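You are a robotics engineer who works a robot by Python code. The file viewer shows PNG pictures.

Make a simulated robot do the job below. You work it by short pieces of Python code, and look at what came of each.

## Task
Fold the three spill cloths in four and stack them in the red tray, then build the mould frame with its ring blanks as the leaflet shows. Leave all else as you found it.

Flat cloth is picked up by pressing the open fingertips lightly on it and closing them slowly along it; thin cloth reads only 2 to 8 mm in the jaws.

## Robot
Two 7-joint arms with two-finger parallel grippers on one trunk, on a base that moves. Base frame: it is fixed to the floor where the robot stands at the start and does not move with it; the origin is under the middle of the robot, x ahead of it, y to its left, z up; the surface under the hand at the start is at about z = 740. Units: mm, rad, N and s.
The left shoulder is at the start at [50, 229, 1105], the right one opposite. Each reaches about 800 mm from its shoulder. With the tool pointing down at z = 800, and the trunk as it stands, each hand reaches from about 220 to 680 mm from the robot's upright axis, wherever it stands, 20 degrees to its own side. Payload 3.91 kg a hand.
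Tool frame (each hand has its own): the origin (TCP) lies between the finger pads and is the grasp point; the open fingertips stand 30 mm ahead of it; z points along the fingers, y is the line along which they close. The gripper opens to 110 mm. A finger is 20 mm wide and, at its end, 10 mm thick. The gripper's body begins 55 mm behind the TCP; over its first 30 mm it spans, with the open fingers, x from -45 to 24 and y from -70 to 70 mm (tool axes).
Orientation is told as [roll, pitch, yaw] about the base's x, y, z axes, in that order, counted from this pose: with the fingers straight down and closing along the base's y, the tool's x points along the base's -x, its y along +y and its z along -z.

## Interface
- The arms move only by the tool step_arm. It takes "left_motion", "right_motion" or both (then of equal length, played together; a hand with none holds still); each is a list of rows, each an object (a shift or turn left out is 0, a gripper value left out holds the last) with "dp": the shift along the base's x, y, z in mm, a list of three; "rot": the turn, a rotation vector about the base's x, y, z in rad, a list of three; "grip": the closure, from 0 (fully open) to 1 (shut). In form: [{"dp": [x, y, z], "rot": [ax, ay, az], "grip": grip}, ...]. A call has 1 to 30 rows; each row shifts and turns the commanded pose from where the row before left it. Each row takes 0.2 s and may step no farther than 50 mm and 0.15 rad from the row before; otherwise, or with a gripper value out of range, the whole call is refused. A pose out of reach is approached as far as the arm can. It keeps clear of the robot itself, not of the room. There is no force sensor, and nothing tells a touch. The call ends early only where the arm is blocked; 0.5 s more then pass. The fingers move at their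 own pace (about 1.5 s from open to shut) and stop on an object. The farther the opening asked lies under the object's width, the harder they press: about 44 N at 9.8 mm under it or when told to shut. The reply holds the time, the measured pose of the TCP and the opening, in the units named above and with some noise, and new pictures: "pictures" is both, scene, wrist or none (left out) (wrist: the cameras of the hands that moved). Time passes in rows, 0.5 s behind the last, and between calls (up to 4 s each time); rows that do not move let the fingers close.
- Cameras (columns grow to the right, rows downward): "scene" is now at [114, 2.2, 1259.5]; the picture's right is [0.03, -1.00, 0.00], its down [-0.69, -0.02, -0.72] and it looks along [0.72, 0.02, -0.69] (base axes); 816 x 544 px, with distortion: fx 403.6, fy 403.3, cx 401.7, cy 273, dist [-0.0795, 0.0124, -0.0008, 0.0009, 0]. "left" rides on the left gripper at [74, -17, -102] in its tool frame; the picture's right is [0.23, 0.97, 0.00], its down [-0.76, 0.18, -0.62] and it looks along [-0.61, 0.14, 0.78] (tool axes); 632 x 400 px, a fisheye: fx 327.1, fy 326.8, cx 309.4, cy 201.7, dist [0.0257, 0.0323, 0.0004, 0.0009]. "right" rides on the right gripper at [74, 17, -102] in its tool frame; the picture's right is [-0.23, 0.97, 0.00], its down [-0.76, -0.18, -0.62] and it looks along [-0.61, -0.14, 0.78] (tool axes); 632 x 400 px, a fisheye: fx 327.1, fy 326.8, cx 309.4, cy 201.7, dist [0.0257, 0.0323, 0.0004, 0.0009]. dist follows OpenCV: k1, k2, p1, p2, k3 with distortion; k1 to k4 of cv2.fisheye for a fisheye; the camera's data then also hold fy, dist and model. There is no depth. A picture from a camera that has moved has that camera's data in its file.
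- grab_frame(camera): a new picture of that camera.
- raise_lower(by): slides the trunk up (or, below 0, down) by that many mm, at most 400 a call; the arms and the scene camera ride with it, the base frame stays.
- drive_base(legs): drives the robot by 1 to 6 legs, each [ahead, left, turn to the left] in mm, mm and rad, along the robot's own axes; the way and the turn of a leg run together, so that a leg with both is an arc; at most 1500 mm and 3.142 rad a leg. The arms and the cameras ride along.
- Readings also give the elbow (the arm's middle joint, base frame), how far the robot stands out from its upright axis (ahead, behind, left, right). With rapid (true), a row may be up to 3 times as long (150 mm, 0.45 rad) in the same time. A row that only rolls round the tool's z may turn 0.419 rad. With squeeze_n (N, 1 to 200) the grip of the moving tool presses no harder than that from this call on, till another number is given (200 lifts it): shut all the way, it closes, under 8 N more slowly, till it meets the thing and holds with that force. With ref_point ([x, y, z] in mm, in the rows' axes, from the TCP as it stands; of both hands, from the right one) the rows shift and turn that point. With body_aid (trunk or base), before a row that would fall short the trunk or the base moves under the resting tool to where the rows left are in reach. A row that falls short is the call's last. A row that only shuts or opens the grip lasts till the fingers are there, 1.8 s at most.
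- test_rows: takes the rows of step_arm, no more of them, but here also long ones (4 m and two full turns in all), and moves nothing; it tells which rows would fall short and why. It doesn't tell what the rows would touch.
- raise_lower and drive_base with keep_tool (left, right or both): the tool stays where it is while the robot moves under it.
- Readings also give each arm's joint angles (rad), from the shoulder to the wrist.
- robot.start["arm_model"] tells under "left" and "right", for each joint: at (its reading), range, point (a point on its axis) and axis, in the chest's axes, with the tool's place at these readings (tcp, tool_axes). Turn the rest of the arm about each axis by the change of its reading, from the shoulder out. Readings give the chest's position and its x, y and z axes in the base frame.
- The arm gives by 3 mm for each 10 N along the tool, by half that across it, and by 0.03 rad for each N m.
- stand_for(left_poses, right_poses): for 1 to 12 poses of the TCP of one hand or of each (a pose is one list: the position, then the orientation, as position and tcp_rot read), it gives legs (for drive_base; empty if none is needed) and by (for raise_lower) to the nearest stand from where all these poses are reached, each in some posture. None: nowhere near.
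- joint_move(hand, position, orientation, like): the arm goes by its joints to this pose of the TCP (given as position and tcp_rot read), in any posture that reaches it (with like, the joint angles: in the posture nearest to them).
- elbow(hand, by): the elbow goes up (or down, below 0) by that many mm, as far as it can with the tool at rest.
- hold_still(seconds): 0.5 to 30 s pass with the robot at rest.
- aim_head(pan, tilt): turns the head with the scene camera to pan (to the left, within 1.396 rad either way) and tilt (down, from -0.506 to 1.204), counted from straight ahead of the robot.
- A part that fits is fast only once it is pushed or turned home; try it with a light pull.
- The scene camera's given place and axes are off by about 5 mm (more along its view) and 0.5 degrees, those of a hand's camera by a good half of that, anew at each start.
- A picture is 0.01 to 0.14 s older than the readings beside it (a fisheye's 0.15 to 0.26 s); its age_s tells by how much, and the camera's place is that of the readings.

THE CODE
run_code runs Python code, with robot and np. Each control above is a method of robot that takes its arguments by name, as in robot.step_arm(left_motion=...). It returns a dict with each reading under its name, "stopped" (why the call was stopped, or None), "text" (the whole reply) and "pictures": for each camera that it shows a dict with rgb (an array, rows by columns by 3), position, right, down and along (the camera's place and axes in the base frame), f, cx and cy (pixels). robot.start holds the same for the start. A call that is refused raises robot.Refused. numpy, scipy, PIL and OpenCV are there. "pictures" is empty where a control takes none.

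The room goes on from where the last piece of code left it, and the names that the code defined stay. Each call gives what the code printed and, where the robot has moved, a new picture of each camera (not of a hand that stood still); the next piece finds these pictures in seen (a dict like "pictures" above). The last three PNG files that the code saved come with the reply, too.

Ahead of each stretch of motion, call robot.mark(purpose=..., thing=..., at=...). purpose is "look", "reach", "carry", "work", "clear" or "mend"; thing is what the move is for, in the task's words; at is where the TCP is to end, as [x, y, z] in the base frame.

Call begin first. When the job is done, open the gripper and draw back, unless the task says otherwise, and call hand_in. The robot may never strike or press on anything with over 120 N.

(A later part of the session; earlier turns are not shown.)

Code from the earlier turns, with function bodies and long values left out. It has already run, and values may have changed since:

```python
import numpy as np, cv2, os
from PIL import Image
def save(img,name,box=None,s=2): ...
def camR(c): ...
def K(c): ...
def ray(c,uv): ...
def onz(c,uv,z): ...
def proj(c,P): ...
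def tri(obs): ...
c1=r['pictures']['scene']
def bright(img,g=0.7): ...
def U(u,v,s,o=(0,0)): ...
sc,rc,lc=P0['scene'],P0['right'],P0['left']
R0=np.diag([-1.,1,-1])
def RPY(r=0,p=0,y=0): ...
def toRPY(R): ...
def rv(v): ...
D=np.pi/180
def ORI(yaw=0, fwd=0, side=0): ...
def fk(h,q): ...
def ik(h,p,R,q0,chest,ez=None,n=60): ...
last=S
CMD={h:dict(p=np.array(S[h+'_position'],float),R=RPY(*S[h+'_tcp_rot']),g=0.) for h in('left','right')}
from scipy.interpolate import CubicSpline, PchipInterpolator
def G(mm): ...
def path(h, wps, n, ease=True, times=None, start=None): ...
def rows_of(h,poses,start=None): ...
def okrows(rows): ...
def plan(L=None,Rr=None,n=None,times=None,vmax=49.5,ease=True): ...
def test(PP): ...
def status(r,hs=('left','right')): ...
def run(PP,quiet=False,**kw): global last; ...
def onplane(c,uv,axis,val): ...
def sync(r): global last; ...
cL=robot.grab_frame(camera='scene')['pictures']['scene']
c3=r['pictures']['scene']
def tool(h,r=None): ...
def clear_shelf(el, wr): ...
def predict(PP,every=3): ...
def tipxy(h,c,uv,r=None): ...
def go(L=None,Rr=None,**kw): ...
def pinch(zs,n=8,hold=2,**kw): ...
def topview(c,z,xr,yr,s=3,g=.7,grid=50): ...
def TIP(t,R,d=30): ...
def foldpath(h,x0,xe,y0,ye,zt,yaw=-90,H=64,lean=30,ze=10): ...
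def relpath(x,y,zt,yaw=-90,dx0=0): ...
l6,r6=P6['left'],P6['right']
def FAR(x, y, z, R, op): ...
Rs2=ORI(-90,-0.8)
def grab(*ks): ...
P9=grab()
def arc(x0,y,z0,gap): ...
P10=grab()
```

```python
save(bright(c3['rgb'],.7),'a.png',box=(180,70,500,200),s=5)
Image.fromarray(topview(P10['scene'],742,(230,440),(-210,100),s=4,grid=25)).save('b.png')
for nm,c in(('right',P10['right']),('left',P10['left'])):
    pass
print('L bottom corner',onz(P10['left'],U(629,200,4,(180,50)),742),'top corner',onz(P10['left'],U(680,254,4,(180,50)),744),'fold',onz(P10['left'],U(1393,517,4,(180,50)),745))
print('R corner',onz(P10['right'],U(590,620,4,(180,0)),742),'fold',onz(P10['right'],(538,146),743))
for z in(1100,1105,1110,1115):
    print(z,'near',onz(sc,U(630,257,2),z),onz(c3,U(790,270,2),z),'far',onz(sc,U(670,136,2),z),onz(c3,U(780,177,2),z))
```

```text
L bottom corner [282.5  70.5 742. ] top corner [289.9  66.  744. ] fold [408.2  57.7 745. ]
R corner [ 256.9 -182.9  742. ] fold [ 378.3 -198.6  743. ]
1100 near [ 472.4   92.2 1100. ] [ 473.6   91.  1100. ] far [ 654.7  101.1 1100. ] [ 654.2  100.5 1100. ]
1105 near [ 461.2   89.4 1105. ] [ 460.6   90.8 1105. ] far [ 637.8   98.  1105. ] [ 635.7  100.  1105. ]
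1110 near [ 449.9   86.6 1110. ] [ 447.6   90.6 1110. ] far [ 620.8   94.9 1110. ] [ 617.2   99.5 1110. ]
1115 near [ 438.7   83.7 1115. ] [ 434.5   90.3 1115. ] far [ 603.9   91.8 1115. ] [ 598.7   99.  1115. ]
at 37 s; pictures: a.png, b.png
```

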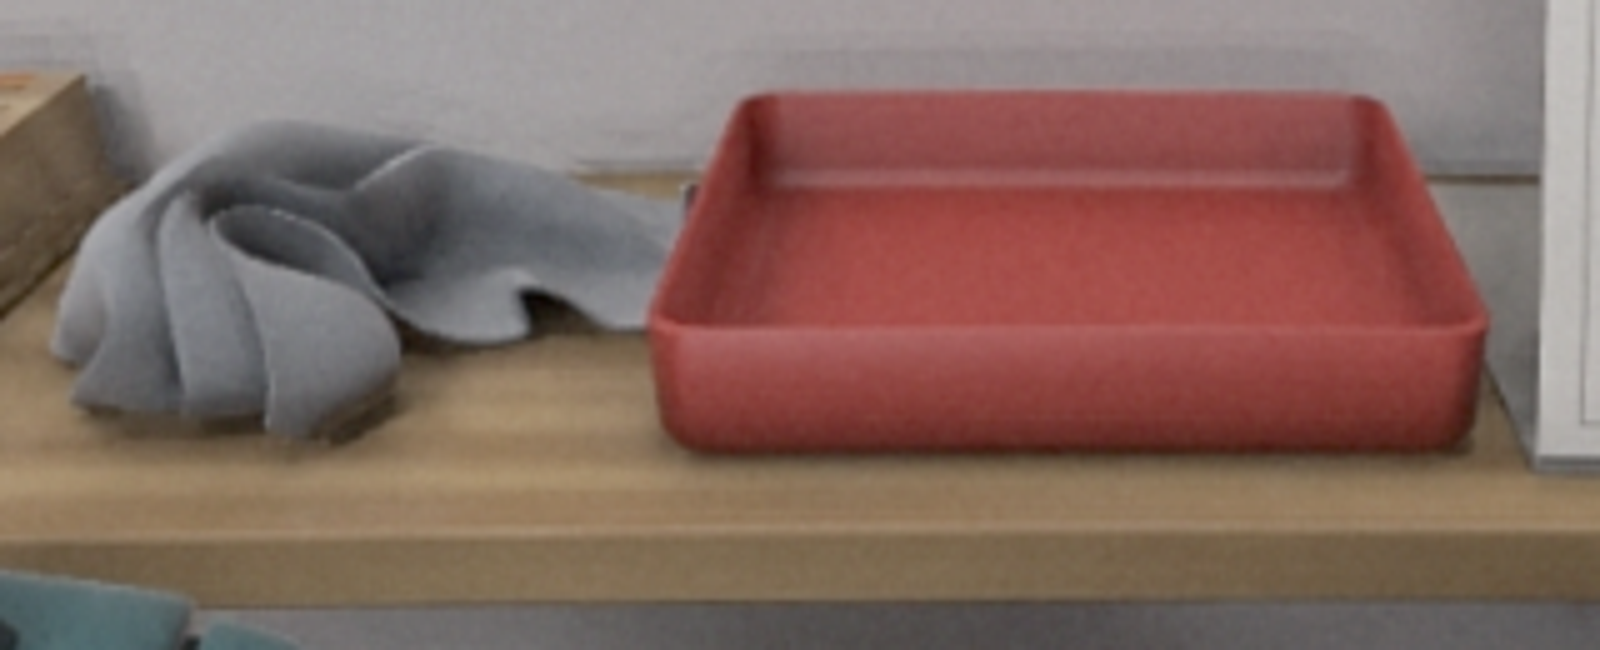

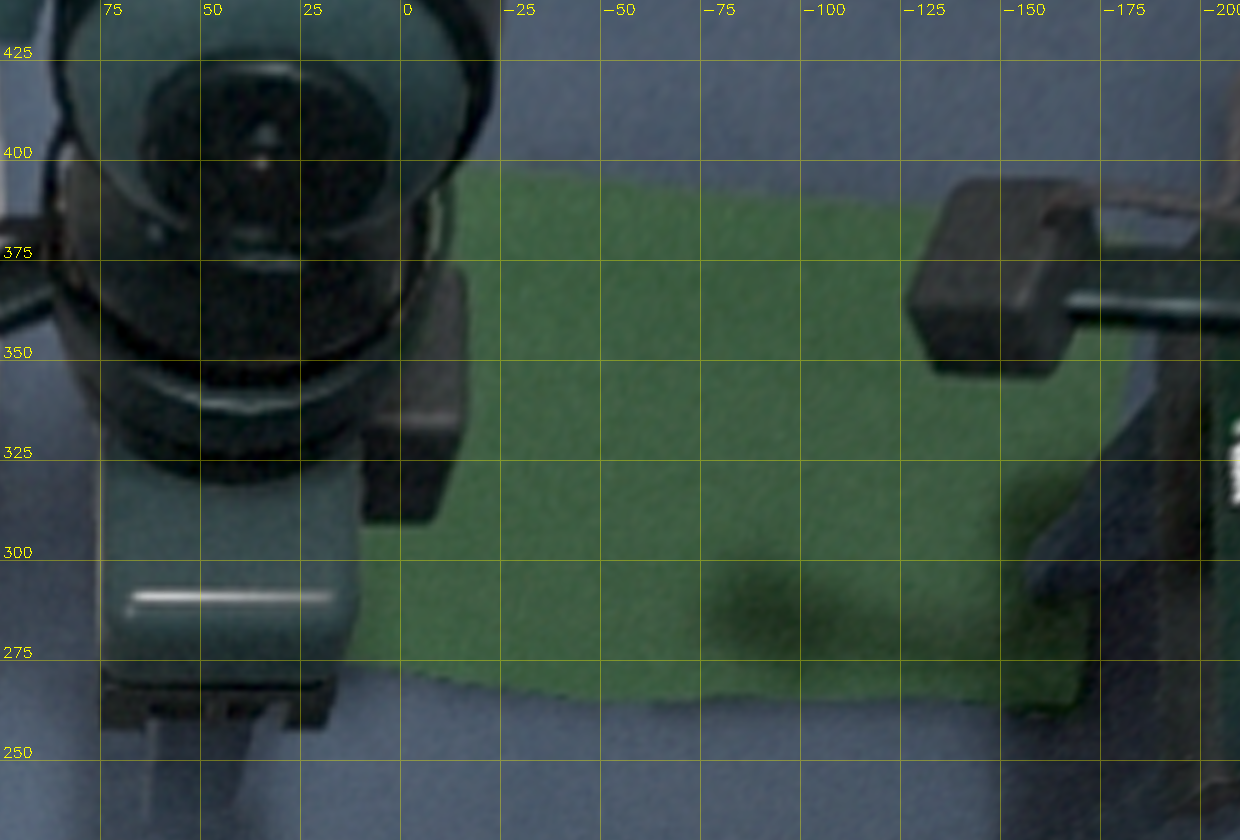

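```python
print('tray foot',onplane(c3,U(1070,454,5,(180,70)),0,465),'shelf edge',onplane(c3,U(1070,535,5,(180,70)),0,412),onplane(c3,U(1070,603,5,(180,70)),0,412),'far floor',onplane(c3,U(1070,187,5,(180,70)),0,628))
def pairR(phi,lam,s): return rv([0,0,phi*D])@rv([lam*D,0,0])@rv([0,-s*D,0])@R0
OFF={'left':np.array([3.5,-3,1.]),'right':np.array([-3,-12,0.])}
def pair(C,phi,lam,d=82,s=16,g=None,off=None):
    off=off or OFF
    u=np.array([np.cos(phi*D),np.sin(phi*D),0]); C=np.array(C,float); out={}
    for h,sg in(('left',1),('right',-1)):
        R=pairR(phi,lam,sg*s); out[h]=(TIP(C-sg*u*d/2+off[h],R),R,g)
    return out
def LR(ws): return dict(L=[w['left'] for w in ws],Rr=[w['right'] for w in ws])
ws=[pair([335,-56,770],-6,0,d=110),pair([336,-56,745],-6,0),pair([310,-54,795],-6,0),pair([290,-45,865],-15,0),pair([290,0,980],-55,10),pair([310,60,1120],-85,30),pair([370,90,1235],-90,45),pair([500,90,1235],-90,45),pair([615,90,1200],-90,45),pair([560,90,1140],-90,42),pair([505,90,1105],-90,40)]
PP=plan(**LR(ws)); test(PP); predict(PP,3)
```

```text
tray foot [ 465.    92.4 1074.1] shelf edge [ 412.    91.5 1080.9] [ 412.    91.7 1065.7] far floor [ 628.    94.8 1081.3]
60 rows: every row is in reach
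left 2 [275.5  31.6 790.6] e0 elb [ 288.6  311.5 1105.7] wr [269.6  38.9 980.4] shelf 61 [1.6, 0.05, -2.0, 1.76, 1.48, -1.11, 0.43]
left 5 [275.5   7.  794.9] e0 elb [ 287.9  293.1 1104.6] wr [254.   20.1 983.3] shelf 61 [1.6, -0.01, -1.99, 1.76, 1.38, -1.12, 0.93]
left 8 [275.5 -13.4 797.6] e0 elb [ 286.   272.9 1100.9] wr [240.8  -0.4 984. ] shelf 63 [1.58, -0.07, -1.97, 1.73, 1.31, -1.16, 1.32]
left 11 [275.5 -29.8 799.1] e0 elb [ 282.9  254.4 1096.2] wr [231.4 -19.6 983.6] shelf 66 [1.57, -0.13, -1.96, 1.69, 1.26, -1.21, 1.59]
left 14 [275.5 -42.1 799.7] e0 elb [ 279.6  239.9 1092.2] wr [225.8 -35.  982.9] shelf 69 [1.55, -0.18, -1.95, 1.65, 1.24, -1.25, 1.75]
left 17 [275.6 -50.7 799.8] e0 elb [ 277.1  230.5 1089.7] wr [223.6 -45.2 982.5] shelf 71 [1.55, -0.21, -1.94, 1.61, 1.24, -1.27, 1.82]
left 20 [276.5 -53.  799.5] e0 elb [ 276.5  228.5 1089. ] wr [224.4 -47.6 982.1] shelf 72 [1.54, -0.22, -1.94, 1.6, 1.24, -1.27, 1.82]
left 23 [246.7 -38.5 885.6] e0 elb [ 280.6  253.2 1140.8] wr [ 195.9  -26.  1068.2] shelf 79 [1.7, -0.13, -1.78, 1.83, 1.36, -1.37, 1.77]
left 26 [247.9 -16.  935.3] e0 elb [ 280.1  285.5 1171.2] wr [ 197.2    1.5 1117.6] shelf 93 [1.8, -0.02, -1.69, 1.93, 1.45, -1.39, 1.51]
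left 29 [253.7   9.1 971.1] e0 elb [ 276.   318.7 1191.5] wr [ 201.4   30.1 1152.5] shelf 109 [1.86, 0.08, -1.63, 2.0, 1.52, -1.41, 1.2]
left 32 [ 261.4   35.4 1011.1] e0 elb [ 267.2  353.9 1209.8] wr [ 205.2   60.3 1190.9] shelf 127 [1.92, 0.2, -1.56, 2.05, 1.58, -1.44, 0.88]
left 35 [ 271.4   64.6 1061.9] e0 elb [ 251.3  392.7 1228.6] wr [ 203.3   96.  1236.4] shelf 151 [1.99, 0.32, -1.47, 2.1, 1.63, -1.49, 0.55]
left 38 [ 286.5   93.9 1119.5] e0 elb [ 229.8  431.2 1242.6] wr [ 199.4  134.8 1283.3] shelf 177 [2.06, 0.45, -1.38, 2.11, 1.65, -1.52, 0.22]
left 41 [ 311.1  120.2 1195.6] e0 elb [ 206.3  457.  1257.9] wr [ 200.   168.4 1342. ] shelf 205 [2.14, 0.54, -1.3, 2.03, 1.64, -1.55, -0.05]
left 44 [ 356.4  136.3 1256.4] e0 elb [ 198.7  462.2 1264. ] wr [ 227.3  188.7 1385.6] shelf 214 [2.18, 0.56, -1.28, 1.86, 1.56, -1.53, -0.29]
left 47 [ 440.2  136.3 1256.4] e0 elb [ 219.5  441.7 1251.3] wr [ 311.2  188.7 1385.5] shelf 190 [2.1, 0.49, -1.34, 1.6, 1.48, -1.44, -0.5]
left 50 [ 536.4  136.3 1249.9] e0 elb [ 243.9  399.1 1239.7] wr [ 407.3  188.8 1379.1] shelf 164 [2.03, 0.34, -1.38, 1.21, 1.45, -1.33, -0.76]
left 53 [ 596.7  136.3 1216.5] e0 elb [ 260.9  367.3 1220.5] wr [ 467.8  188.8 1345.8] shelf 139 [1.95, 0.24, -1.4, 0.96, 1.43, -1.23, -0.92]
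left 56 [ 532.8  136.3 1153.6] e0 elb [ 252.   425.8 1197.4] wr [ 411.8  188.8 1290.4] shelf 131 [1.89, 0.44, -1.44, 1.42, 1.38, -1.24, -0.62]
left 59 [ 490.   136.3 1128.1] e0 elb [ 243.6  449.  1190.3] wr [ 372.6  188.7 1268. ] shelf 134 [1.87, 0.52, -1.45, 1.64, 1.35, -1.27, -0.48]
left min shelf room 61
right 2 [ 290.6 -154.6  789.5] e0 elb [ 160.1 -396.7 1102.1] wr [ 301.  -161.2  979.1] shelf 97 [1.61, 1.0, -2.06, 2.07, -1.71, 1.16, -0.77]
right 5 [ 339.4 -131.5  793.9] e0 elb [ 198.2 -364.1 1101.8] wr [ 363.8 -143.5  981.9] shelf 54 [1.6, 0.84, -2.0, 1.83, -1.51, 1.19, -1.3]
right 8 [ 370.  -112.2  796.6] e0 elb [ 223.9 -334.6 1096.5] wr [ 406.3 -124.4  982.7] shelf 34 [1.57, 0.72, -1.96, 1.64, -1.4, 1.25, -1.71]
right 11 [386.6 -96.7 798.1] e0 elb [ 240.1 -311.3 1091.2] wr [ 431.4 -106.4  982.5] shelf 23 [1.55, 0.63, -1.93, 1.51, -1.34, 1.32, -1.98]
right 14 [393.5 -84.8 798.7] e0 elb [ 249.2 -295.6 1087.7] wr [443.4 -91.8 981.9] shelf 19 [1.53, 0.57, -1.91, 1.44, -1.32, 1.36, -2.15]
right 17 [394.9 -76.3 798.8] e0 elb [ 253.6 -287.1 1086. ] wr [446.9 -81.9 981.5] shelf 18 [1.53, 0.54, -1.9, 1.42, -1.32, 1.37, -2.21]
right 20 [365.8 -71.8 798.2] e0 elb [ 246.9 -299.8 1088.8] wr [418.  -77.3 980.8] shelf 29 [1.54, 0.58, -1.92, 1.56, -1.34, 1.34, -2.13]
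right 23 [336.8 -70.  884.9] e0 elb [ 227.5 -328.  1131.7] wr [ 387.9  -81.9 1067.5] shelf -20 [1.7, 0.69, -1.86, 1.77, -1.24, 1.44, -1.9]
right 26 [325.  -67.1 934.5] e0 elb [ 209.4 -346.6 1152.5] wr [ 369.6  -94.6 1117.2] shelf 9 [1.8, 0.77, -1.81, 1.87, -1.16, 1.43, -1.65]
right 29 [317.4 -62.2 970.1] e0 elb [ 188.3 -365.5 1165. ] wr [ 345.8 -109.6 1151.9] shelf 50 [1.87, 0.85, -1.78, 1.96, -1.13, 1.37, -1.38]
right 32 [ 311.   -55.  1009.7] e0 elb [ 168.  -378.9 1180. ] wr [ 314.3 -116.3 1189.6] shelf 99 [1.97, 0.92, -1.74, 2.06, -1.13, 1.3, -1.09]
right 35 [ 303.4  -37.7 1060. ] e0 elb [ 154.8 -379.2 1206.4] wr [ 271.5 -103.6 1235.4] shelf 162 [2.11, 0.92, -1.7, 2.16, -1.18, 1.25, -0.73]
right 38 [ 297.7  -12.6 1117.2] e0 elb [ 148.6 -363.2 1245.2] wr [ 226.4  -75.  1281.9] shelf 227 [2.27, 0.84, -1.66, 2.2, -1.26, 1.24, -0.37]
right 41 [ 306.5   12.2 1194.1] e0 elb [ 141.9 -335.1 1287.5] wr [ 199.3  -44.7 1340.3] shelf 273 [2.41, 0.72, -1.6, 2.1, -1.32, 1.29, -0.24]
right 44 [ 350.7   28.7 1255.4] e0 elb [ 147.8 -305.3 1309.4] wr [ 221.6  -23.6 1384.6] shelf 282 [2.45, 0.61, -1.6, 1.89, -1.41, 1.3, -0.3]
right 47 [ 434.8   28.7 1255.4] e0 elb [ 179.5 -282.2 1297. ] wr [ 305.7  -23.6 1384.6] shelf 250 [2.34, 0.52, -1.65, 1.63, -1.46, 1.23, -0.49]
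right 50 [ 531.2   28.7 1248.7] e0 elb [ 217.6 -239.2 1278.3] wr [ 402.   -23.6 1377.9] shelf 210 [2.21, 0.37, -1.68, 1.24, -1.46, 1.16, -0.74]
right 53 [ 590.1   28.7 1215.1] e0 elb [ 243.  -209.3 1253.1] wr [ 461.2  -23.6 1344.5] shelf 174 [2.09, 0.27, -1.69, 1.01, -1.47, 1.09, -0.88]
right 56 [ 526.1   28.7 1152.5] e0 elb [ 227.2 -262.5 1248. ] wr [ 405.1  -23.6 1289.3] shelf 160 [2.11, 0.45, -1.76, 1.46, -1.56, 1.05, -0.59]
right 59 [ 483.5   28.7 1127.1] e0 elb [ 216.  -283.5 1248.1] wr [ 366.1  -23.6 1267. ] shelf 144 [2.13, 0.52, -1.78, 1.68, -1.61, 1.05, -0.43]
right min shelf room -20
at 37 s; pictures: scene
```

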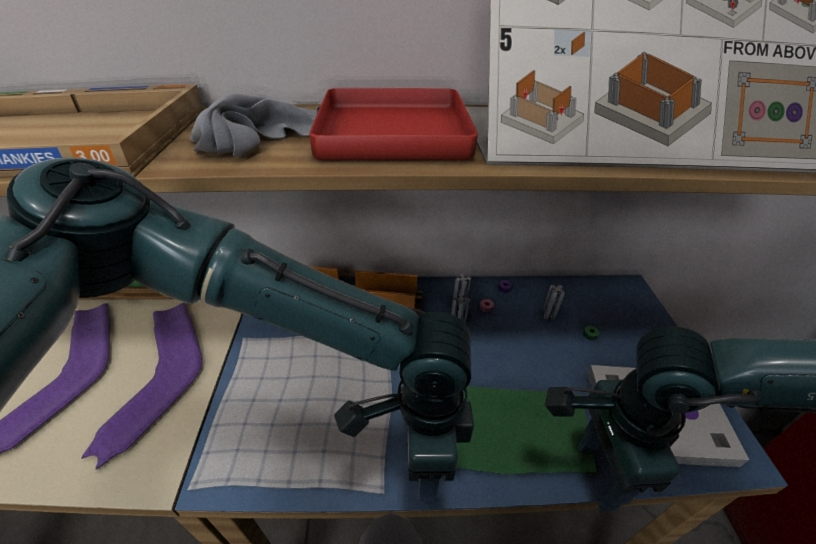

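```python
from scipy.spatial import cKDTree
def boxpts(lo,hi,st=8):
    ax=[np.linspace(l,h,max(2,int(np.ceil((h-l)/st))+1)) for l,h in zip(lo,hi)]
    P=np.stack(np.meshgrid(*ax,indexing='ij'),-1).reshape(-1,3)
    m=(np.isclose(P,lo)|np.isclose(P,hi)).any(1); return P[m]
def handpts(h,g):
    op=110*(1-g); sy=-17 if h=='left' else 17
    L=[boxpts((-45,-66,-85),(24,66,-55)),boxpts((-48,-62,-115),(26,62,-85)),boxpts((58,sy-20,-135),(100,sy+20,-92))]
    for s in(1,-1):
        L.append(boxpts((-10,op/2,0),(10,op/2+10,30),5)*[1,s,1]); L.append(boxpts((-10,op/2,-55),(10,op/2+16,8),6)*[1,s,1])
    a=np.linspace(0,2*np.pi,24,endpoint=False)
    for z in range(-160,-110,10): L.append(np.c_[40*np.cos(a),40*np.sin(a),np.full(24,z)])
    for e in np.linspace(-1.4,1.4,9): L.append(np.c_[47*np.cos(e)*np.cos(a),47*np.cos(e)*np.sin(a),np.full(24,-190+47*np.sin(e))])
    return np.concatenate(L)
def dbox(P,lo,hi):
    d=np.maximum(np.maximum(np.array(lo)-P,P-np.array(hi)),0); return np.linalg.norm(d,axis=1).min()
print('leaflet top',tri([(cL,(194,190)),(c1,U(218,372,2))]))
OBST={'shelf':((410,-410,1064),(700,900,1084)),'wall':((660,-900,0),(900,900,2000))}
def leaflet_d(P):
    a=np.array([449,1082.]);b=np.array([560,1330.]); n=np.array([-(b-a)[1],(b-a)[0]]);n/=np.linalg.norm(n)
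    d=np.maximum(np.maximum((P[:,[0,2]]-a)@n,P[:,2]-b[1]),1082-P[:,2]); dy=P[:,1]+11
    return np.hypot(np.maximum(d,0),np.maximum(dy,0)).min()
def check(PP,extra={}):
    n=len(next(iter(PP.values()))); res={}
    def upd(k,v,i):
        if k not in res or v<res[k][0]: res[k]=(round(float(v)),i)
    for i in range(n):
        W={}
        for h in('left','right'):
            p,R,g=PP[h][i] if h in PP else (CMD[h]['p'],CMD[h]['R'],CMD[h]['g'])
            W[h]=handpts(h,g)@R.T+p
            if h in PP:
                for k,b in {**OBST,**extra}.items(): upd(h+' '+k,dbox(W[h],*b),i)
                upd(h+' leaflet',leaflet_d(W[h]),i); upd(h+' lowest z',W[h][:,2].min(),i)
        upd('hands',cKDTree(W['left']).query(W['right'])[0].min(),i)
    print({k:v for k,v in res.items() if v[0]<60 or 'z' in k})
def easeS(n):
    s=np.arange(1,n+1)/n; a=min(.25,2.5/n); vm=1/(1-a)
    return np.clip(np.where(s<a,vm*s*s/(2*a),np.where(s>1-a,1-vm*(1-s)**2/(2*a),vm*(s-a/2))),0,1)
def pairplan(keys,n=None,vmax=45,times=None,g=1.,off=None):
    # keys: x,y,z,phi,lam,d,s ; the first key is the present pose
    Kk=np.array(keys,float)
    if times is None:
        dd=np.maximum(np.linalg.norm(np.diff(Kk[:,:3],axis=0),axis=1)/vmax,np.hypot(np.diff(Kk[:,3]),np.diff(Kk[:,4]))/7.3); t=np.r_[0,np.cumsum(dd)]
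    else: t=np.r_[0,times]
    f=PchipInterpolator(t/t[-1],Kk)
    for k in([n] if n else range(2,90)):
        ws=[pair(x[:3],x[3],x[4],x[5],x[6],g,off) for x in f(easeS(k))]
        PP={h:[w[h] for w in ws] for h in('left','right')}
        if n or all(okrows(rows_of(h,PP[h][1:],dict(zip('pRg',PP[h][0])))) for h in PP): break
    return PP
def predict(PP,every=99):
    ch=np.array(last['chest position'],float)
    for h,v in PP.items():
        q=np.array(last[h+'_joint angles']); m=1e9
        for i,(p,R,g) in enumerate(v):
            q,e,pts=ik(h,p,R,q,ch); c=clear_shelf(pts[3],pts[5]); m=min(m,c)
            if i%every==every-1 or i==len(v)-1: print(h,i,p,'e%.0f'%e,'elb',pts[3],'wr',pts[5],'shelf %.0f'%c,np.round(q,2).tolist())
        print(h,'forearm-shelf room %.0f'%m)
w=pair([336,-56,772],-6,0,d=90,g=G(40))
PPa=plan(L=[([280,10,812],ORI(-50,8),G(50)),w['left']],Rr=[([345,-140,812],ORI(-50,-4),G(50)),w['right']])
check(PPa);test(PPa);predict(PPa)
PPb=pairplan([(336,-56,745,-6,0,82,16),(312,-54,783,-12,0,82,16),(283,-48,830,-30,2,82,16),(272,-35,885,-52,6,82,16),(280,15,1010,-80,20,82,16),(310,70,1150,-90,38,82,16),(385,90,1235,-90,45,82,16),(520,90,1230,-90,45,82,16),(610,90,1200,-90,45,82,16),(560,90,1135,-90,42,82,16),(505,90,1100,-90,40,82,16)])
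check(PPb);print(len(PPb['left']))
```

```text
leaflet top (array([ 594.8,   -6. , 1344.2]), [0.2, 0.2])
{'left lowest z': (759, 0), 'right shelf': (20, 8), 'right leaflet': (36, 7), 'right lowest z': (757, 0), 'hands': (7, 9)}
13 rows: every row is in reach
left 12 [286.5 -53.4 801.8] e0 elb [ 276.4  227.2 1098.1] wr [234.4 -48.  984.5] shelf 72 [1.58, -0.22, -1.96, 1.58, 1.28, -1.23, 1.8]
left forearm-shelf room 61
right 12 [386.  -73.6 800.8] e0 elb [ 252.  -290.5 1088.8] wr [438.1 -79.  983.5] shelf 19 [1.54, 0.55, -1.91, 1.47, -1.32, 1.37, -2.18]
right forearm-shelf room 18
{'left shelf': (8, 31), 'left wall': (38, 26), 'left lowest z': (751, 0), 'right shelf': (5, 4), 'right wall': (44, 26), 'right leaflet': (0, 25), 'right lowest z': (750, 0), 'hands': (7, 0)}
32
at 37 s; pictures: scene
```

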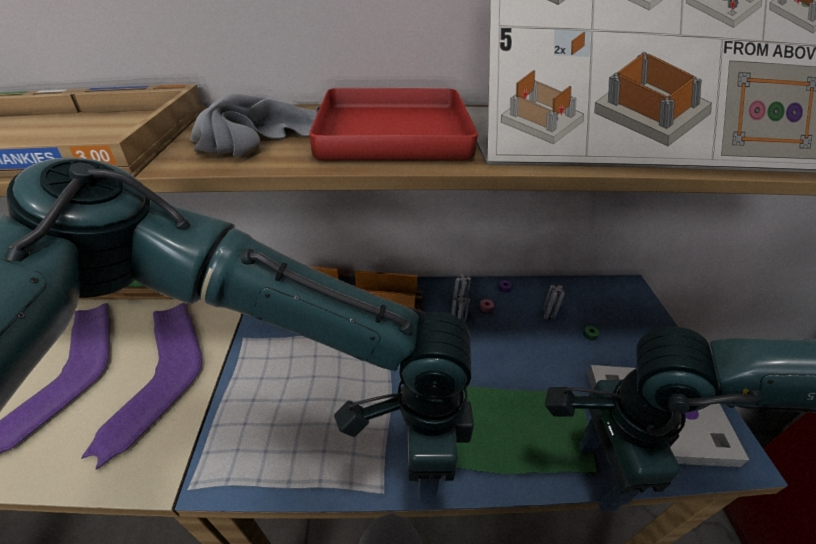

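```python
print('leaflet right edge',onplane(cL,(453,198),1,-398),onplane(cL,(509,363),1,-398), onplane(cL,(227,440),1,-10))
SPL={'left':27,'right':-10}
def pair(C,phi,lam,d=82,s=1,g=None,off=None):
    off=off or OFF
    u=np.array([np.cos(phi*D),np.sin(phi*D),0]); C=np.array(C,float); out={}
    for h,sg in(('left',1),('right',-1)):
        R=pairR(phi,lam,SPL[h]*s); out[h]=(TIP(C-sg*u*d/2+off[h],R),R,g)
    return out
def leaflet_d(P):
    a=np.array([449,1082.]);b=np.array([570,1335.]); n=np.array([-(b-a)[1],(b-a)[0]]);n/=np.linalg.norm(n)
    d=np.maximum(np.maximum((P[:,[0,2]]-a)@n,P[:,2]-b[1]),1082-P[:,2]); dy=P[:,1]+8
    return np.hypot(np.maximum(d,0),np.maximum(dy,0)).min()
_check=check
def check(PP,extra={},off=True):
    _check({h:[(p-(OFF[h] if off else 0),R,g) for p,R,g in v] for h,v in PP.items()},extra)
w=pair([335,-56,768],-6,0,d=84,g=G(40))
PPa=plan(L=[([275,5,808],ORI(-50,14),G(50)),w['left']],Rr=[([345,-140,806],ORI(-50,-2),G(50)),w['right']])
check(PPa);test(PPa);predict(PPa)
PPb=pairplan([(335,-56,745,-6,0,82,1),(312,-54,783,-12,0,82,1),(290,-48,830,-28,2,82,1),(280,-35,885,-50,6,82,1),(285,15,1010,-80,20,82,1),(315,75,1150,-90,38,82,1),(385,98,1235,-90,45,82,1),(520,98,1230,-90,45,82,1),(610,98,1200,-90,45,82,1),(560,98,1135,-90,42,82,1),(505,98,1100,-90,40,82,1)])
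check(PPb);print(len(PPb['left']))
test({h:PPa[h][::3]+PPb[h] for h in PPa})
```

```text
leaflet right edge [ 579.9 -398.  1338.7] [ 439.5 -398.  1094.1] [ 480.6  -10.  1068.3]
{'left lowest z': (757, 0), 'right shelf': (26, 9), 'right leaflet': (41, 8), 'right lowest z': (757, 0), 'hands': (12, 9)}
14 rows: every row is in reach
left 13 [283.2 -53.2 795.7] e0 elb [ 273.9  220.6 1085. ] wr [197.4 -44.2 965. ] shelf 74 [1.53, -0.24, -1.99, 1.66, 1.02, -1.32, 1.98]
left forearm-shelf room 61
right 13 [379.  -72.9 797.5] e0 elb [ 246.2 -301.5 1095.5] wr [411.8 -76.4 984.7] shelf 28 [1.56, 0.59, -1.95, 1.59, -1.42, 1.28, -2.08]
right forearm-shelf room 28
{'left shelf': (6, 31), 'left wall': (40, 26), 'left lowest z': (748, 0), 'right shelf': (8, 31), 'right wall': (42, 26), 'right leaflet': (0, 26), 'right lowest z': (751, 0), 'hands': (19, 31)}
32
37 rows: every row is in reach
at 37 s; pictures: scene
```

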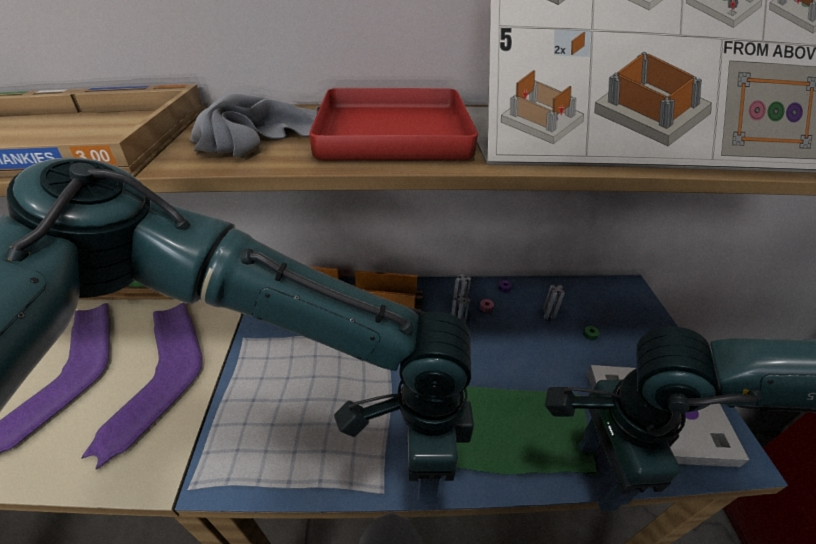

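```python
def handpts(h,g):
    op=110*(1-g); sy=-17 if h=='left' else 17
    L=[boxpts((-25,-68,-85),(25,68,-55)),boxpts((-26,-62,-115),(26,62,-85)),boxpts((-47,-28,-118),(-25,28,-55)),boxpts((60,sy-21,-135),(105,sy+21,-92))]
    for s in(1,-1):
        L.append(boxpts((-10,op/2,0),(10,op/2+10,30),5)*[1,s,1]); L.append(boxpts((-10,op/2,-55),(10,op/2+16,8),6)*[1,s,1])
    a=np.linspace(0,2*np.pi,24,endpoint=False)
    for z in range(-160,-110,10): L.append(np.c_[38*np.cos(a),38*np.sin(a),np.full(24,z)])
    for e in np.linspace(-1.4,1.4,9): L.append(np.c_[47*np.cos(e)*np.cos(a),47*np.cos(e)*np.sin(a),np.full(24,-190+47*np.sin(e))])
    return np.concatenate(L)
check(PPb)
w=pair([335,-56,764],-6,0,d=86,g=G(40))
PPa=plan(L=[([275,5,806],ORI(-50,14),G(50)),w['left']],Rr=[([345,-140,804],ORI(-50,-2),G(50)),w['right']])
check(PPa)
robot.mark(purpose='reach',thing='green spill cloth',at=w['right'][0].tolist())
r=run(PPa)
P11=grab()
Image.fromarray(topview(P11['left'],743,(240,430),(-220,100),s=4,grid=25,g=.6)).save('a.png')
Image.fromarray(topview(P11['right'],742,(240,430),(-220,100),s=4,grid=25,g=.6)).save('b.png')
```

```text
{'left shelf': (6, 31), 'left wall': (40, 26), 'left lowest z': (748, 0), 'right shelf': (8, 31), 'right wall': (42, 26), 'right leaflet': (0, 26), 'right lowest z': (751, 0), 'hands': (16, 31)}
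{'left lowest z': (757, 0), 'right shelf': (29, 9), 'right leaflet': (43, 8), 'right lowest z': (757, 0), 'hands': (9, 8)}
left p [281.9 -52.9 792.3] err [-0.3  0.2  0.6] rerr(deg) [ 0.2  0.2 -0.1] open 41.0 elbow [272.9, 222.1, 1079.2] q [1.511, -0.239, -1.986, 1.653, 1.007, -1.332, 1.965]
right p [379.2 -73.2 793.9] err [-0.7 -0.2  0.4] rerr(deg) [-0.  -0.1 -0. ] open 40.8 elbow [246.1, -302.2, 1090.9] q [1.546, 0.59, -1.932, 1.588, -1.438, 1.278, -2.084]
chest [-72.2, 83.9, 1104.6] stopped None t 40.6
at 41 s; pictures: scene, right, left, a.png, b.png
```

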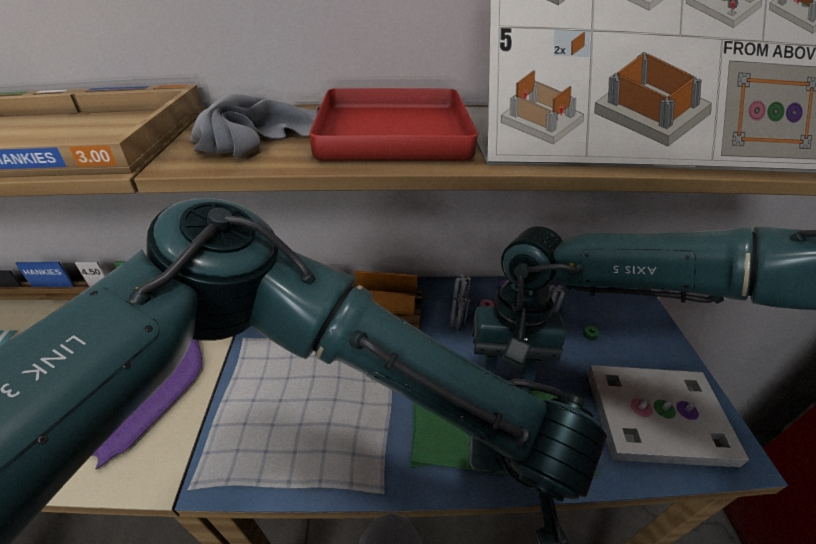

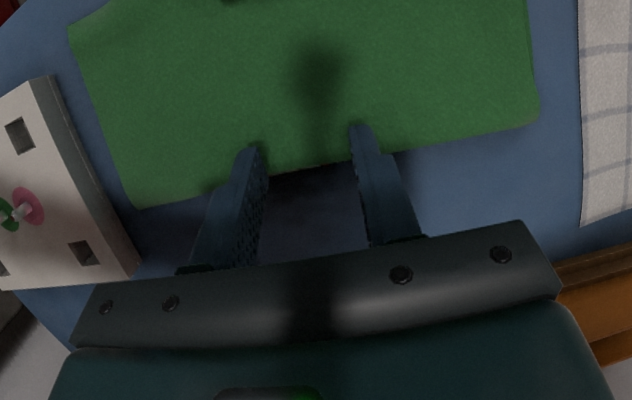

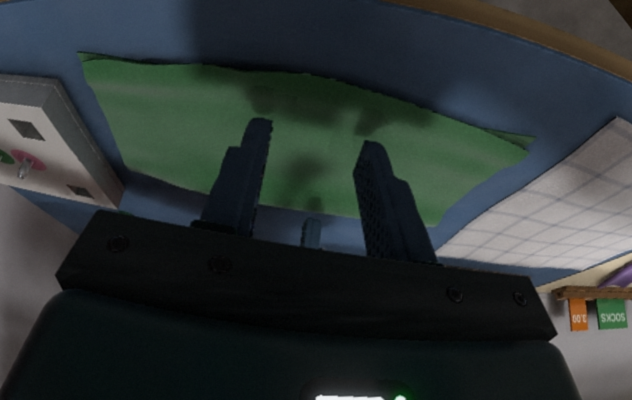

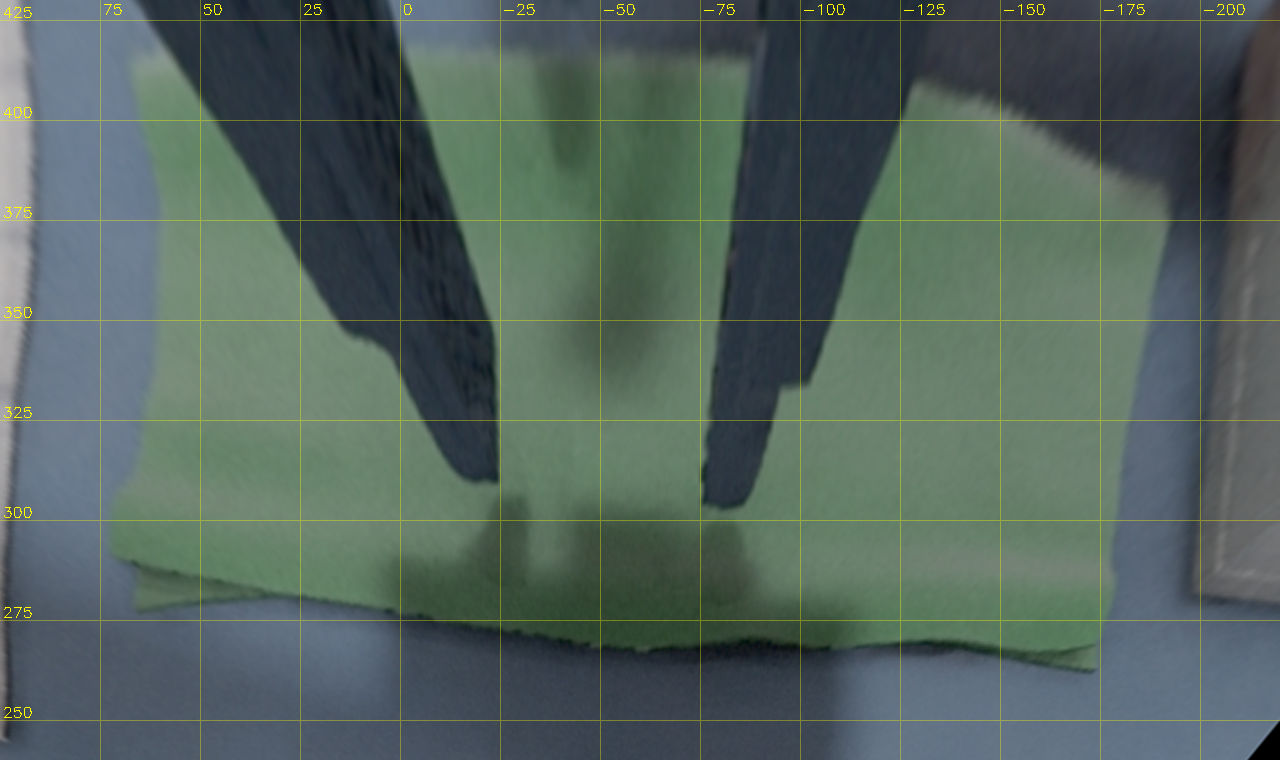

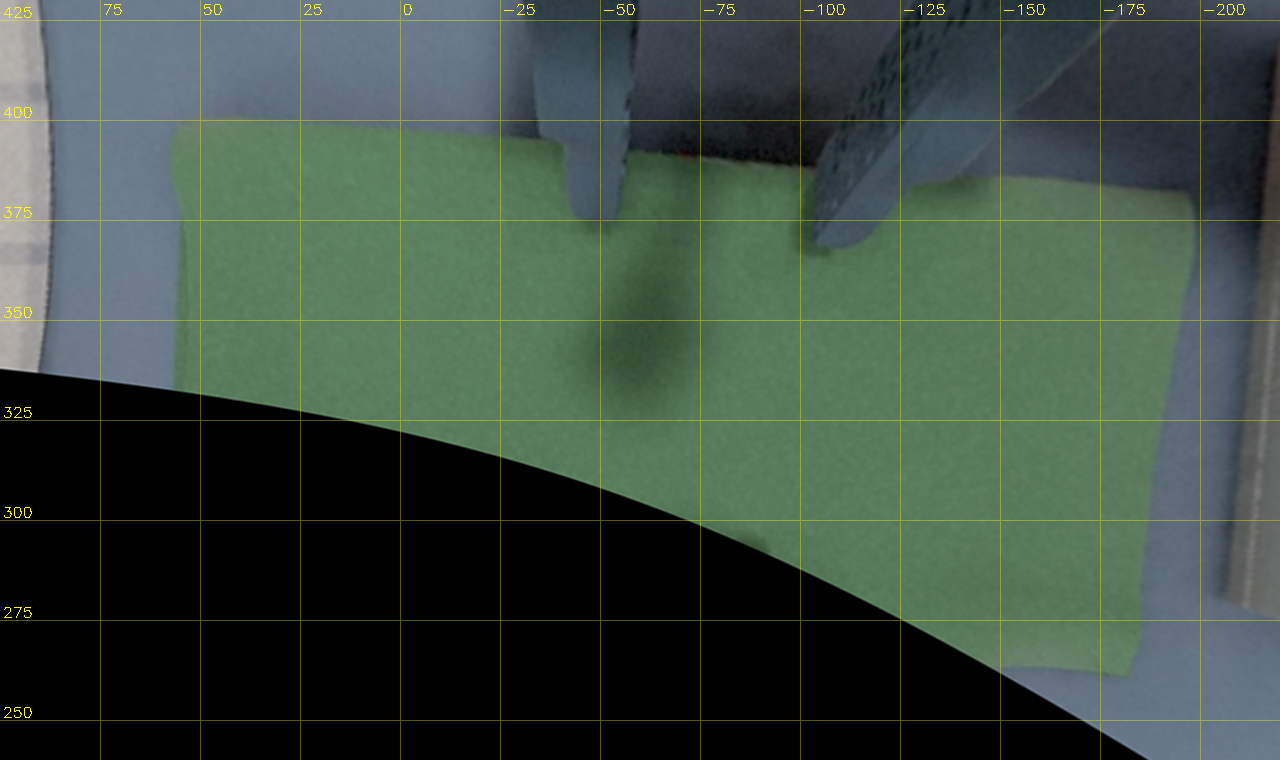

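```python
def tips(h): return CMD[h]['p']+CMD[h]['R'][:,2]*30
RL,RR_=CMD['left']['R'],CMD['right']['R']
r=go(L=[(TIP([296,-56.5,752],RL),),(TIP([296,-56.5,744.5],RL),)],Rr=[(TIP([370.5,-68,750],RR_),),(TIP([370.5,-68,741],RR_),)],n=4,times=[1,2])
```

```text
left p [282.1 -55.4 773.8] err [-0.4 -0.3  2.6] rerr(deg) [ 0.2 -0.1 -0.1] open 40.0 elbow [271.0, 219.9, 1060.1] q [1.449, -0.248, -2.002, 1.611, 0.955, -1.33, 1.955]
right p [374.5 -68.1 772.8] err [-1.2  0.4  2.3] rerr(deg) [ 0.1 -0.2 -0.2] open 39.5 elbow [247.0, -297.1, 1079.0] q [1.506, 0.571, -1.943, 1.574, -1.466, 1.241, -2.068]
chest [-73.0, 84.2, 1104.1] stopped None t 42.0
at 42 s; pictures: scene, right, left
```

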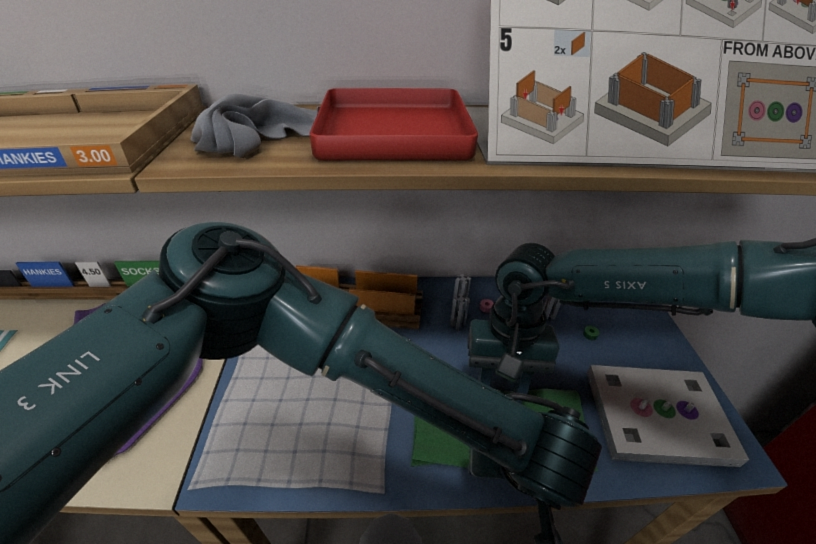

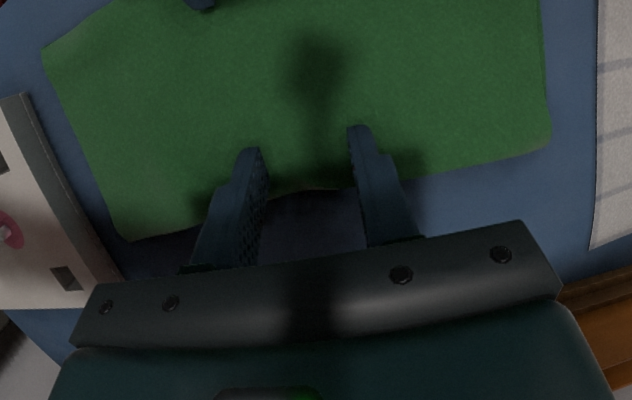

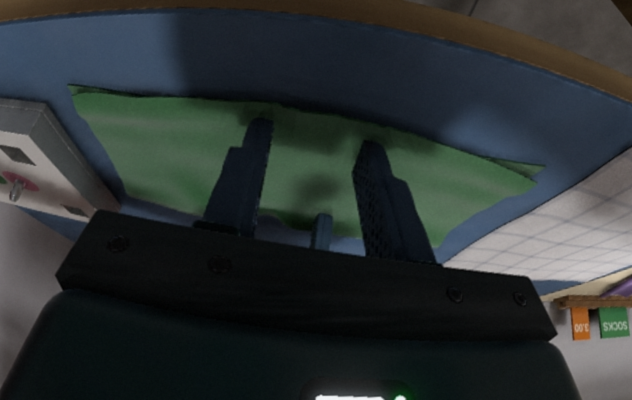

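```python
robot.mark(purpose='work',thing='green spill cloth',at=CMD['right']['p'].tolist())
r=pinch({'left':CMD['left']['p'][2],'right':CMD['right']['p'][2]},n=9)
P12=grab()
save(bright(P12['left']['rgb'],.55),'a.png',box=(60,50,580,270),s=3)
save(bright(P12['right']['rgb'],.6),'b.png',box=(30,0,580,270),s=3)
```

```text
left p [282.3 -55.4 773.8] err [-0.2 -0.3  2.6] rerr(deg) [ 0.1 -0.3  0.2] open 2.0 elbow [270.7, 219.9, 1059.0] q [1.445, -0.244, -2.0, 1.614, 0.946, -1.333, 1.962]
right p [375.3 -68.3 772.8] err [-0.4  0.2  2.3] rerr(deg) [ 0.1 -0.4  0.2] open 2.2 elbow [247.0, -297.1, 1079.0] q [1.506, 0.572, -1.943, 1.574, -1.471, 1.239, -2.072]
chest [-72.9, 84.2, 1104.0] stopped None t 46.7
at 47 s; pictures: scene, right, left, a.png, b.png
```

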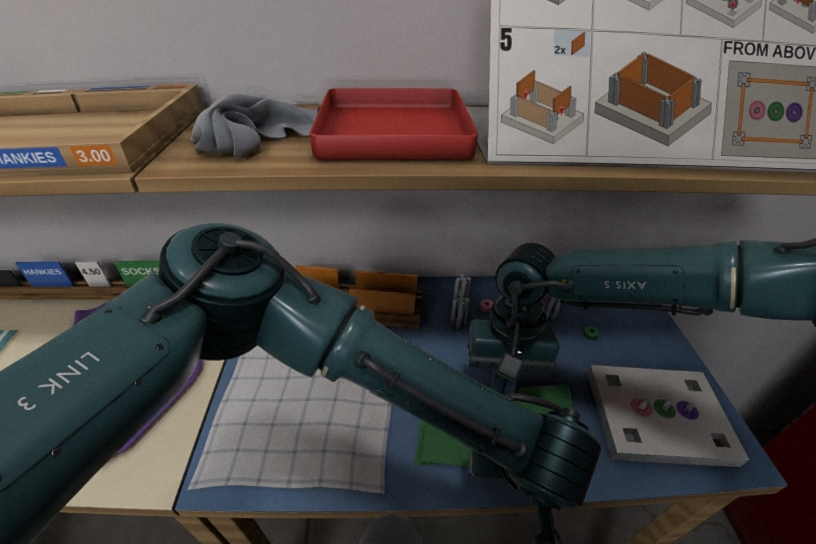

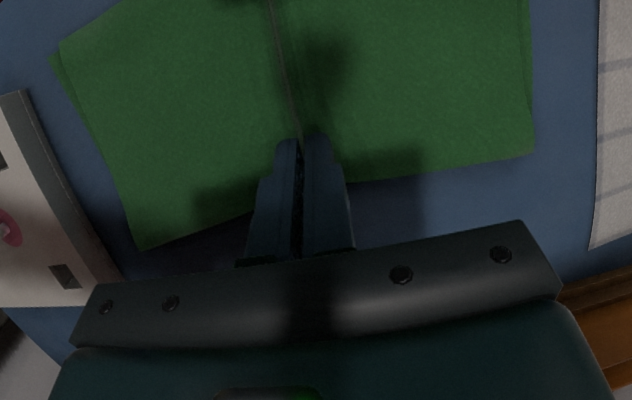

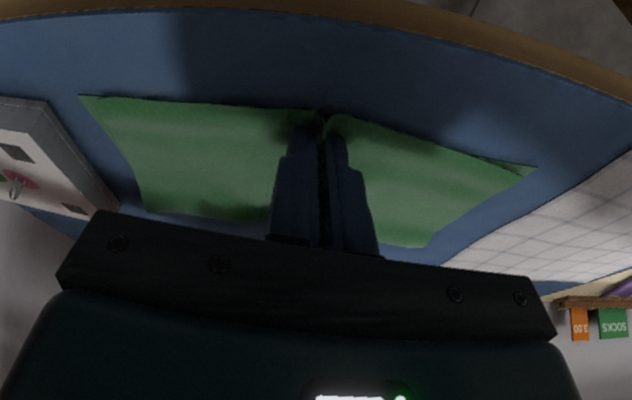

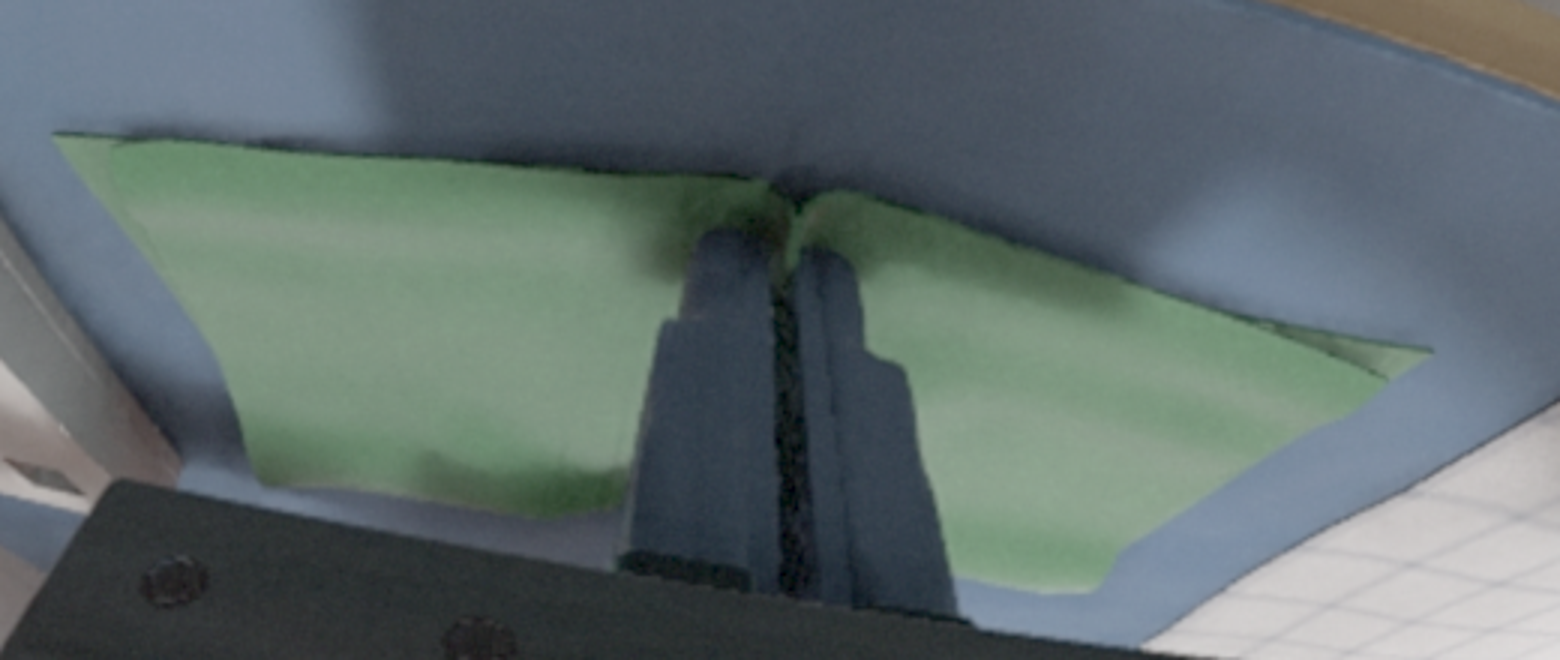

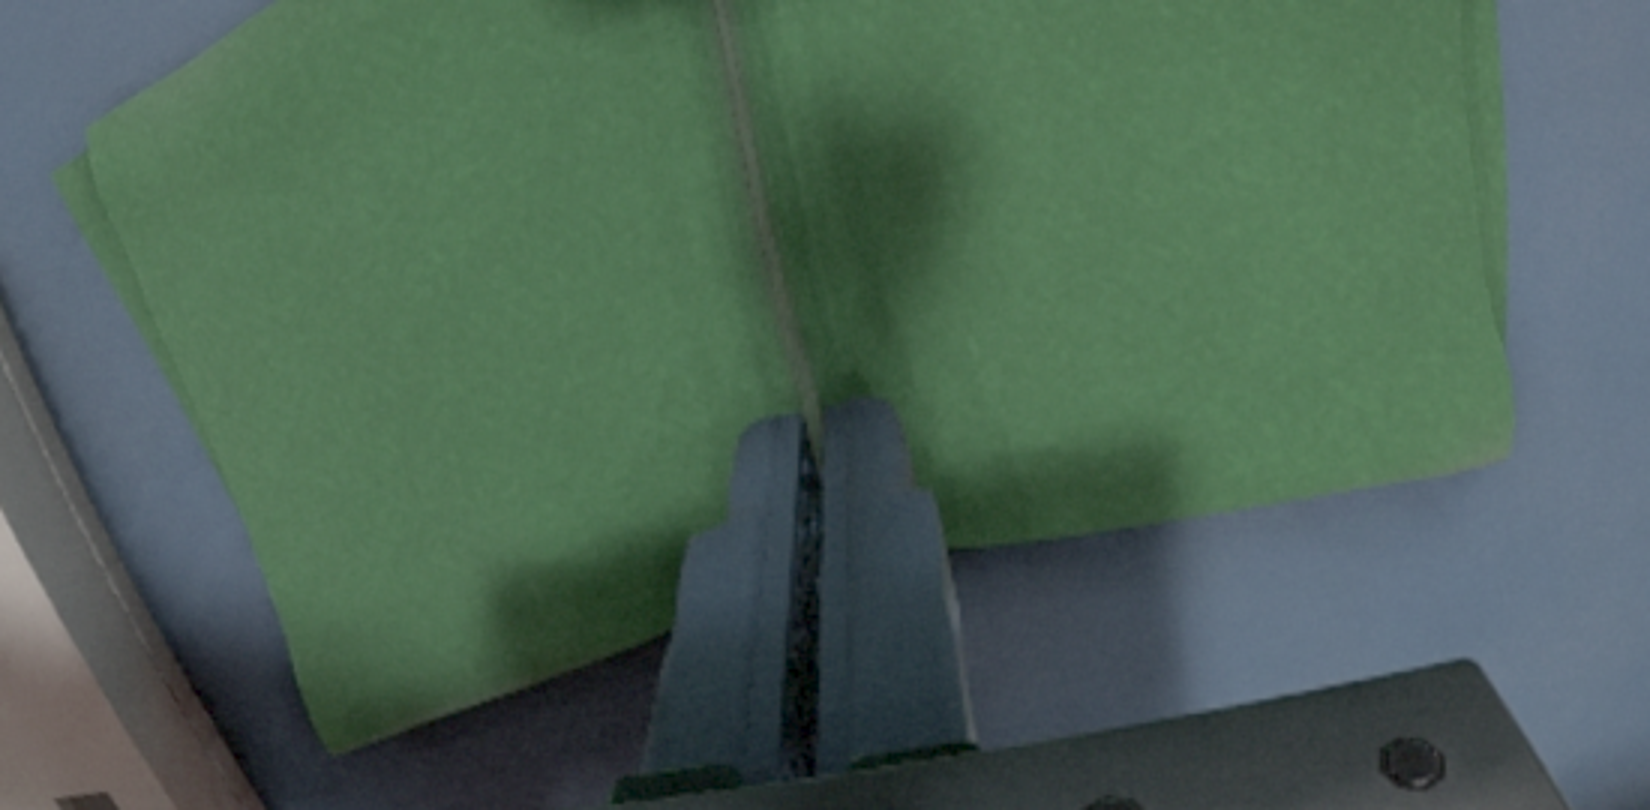

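```python
Image.fromarray(topview(P12['left'],743,(240,430),(-220,100),s=4,grid=25,g=.6)).save('c.png')
def curpair():
    a,b=tips('left'),tips('right'); return a,b
a,b=curpair(); print(a,b)
# offsets so that the pair frame reproduces the present grips exactly
C0=np.array([333.,-56,743]); u=np.array([np.cos(-6*D),np.sin(-6*D),0])
OFFp={'left':a-(C0-u*40.5)+[0,0,2.6],'right':b-(C0+u*40.5)+[0,0,2.3]}; print(OFFp)
PP=pairplan([(333,-56,743,-6,0,81,1),(328,-56,762,-7,0,81,1),(315,-54,785,-11,0,81,1)],n=5,off=OFFp)
check(PP)
robot.mark(purpose='carry',thing='green spill cloth',at=[490,45,1125])
r=run(PP)
P13=grab()
save(bright(P13['left']['rgb'],.55),'a.png',box=(60,0,580,270),s=3)
```

```text
[296.  -56.5 744.5] [370.5 -68.  741. ]
{'left': array([ 3.3, -4.7,  4.1]), 'right': array([-2.8, -7.8,  0.3])}
{'left lowest z': (746, 0), 'right shelf': (18, 4), 'right leaflet': (33, 4), 'right lowest z': (746, 0), 'hands': (13, 3)}
left p [264.9 -48.2 815.7] err [-0.3  0.2 -0.1] rerr(deg) [-0.1  0.1  0.3] open 2.0 elbow [278.1, 235.0, 1085.0] q [1.527, -0.195, -1.925, 1.77, 0.99, -1.379, 1.925]
right p [356.3 -70.6 815. ] err [-0.8 -0.1  0.2] rerr(deg) [-0.  -0.1  0.3] open 1.9 elbow [237.0, -315.0, 1104.9] q [1.602, 0.641, -1.939, 1.719, -1.426, 1.278, -1.93]
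chest [-72.5, 84.0, 1104.3] stopped None t 48.2
at 48 s; pictures: scene, right, left, c.png, a.png
```

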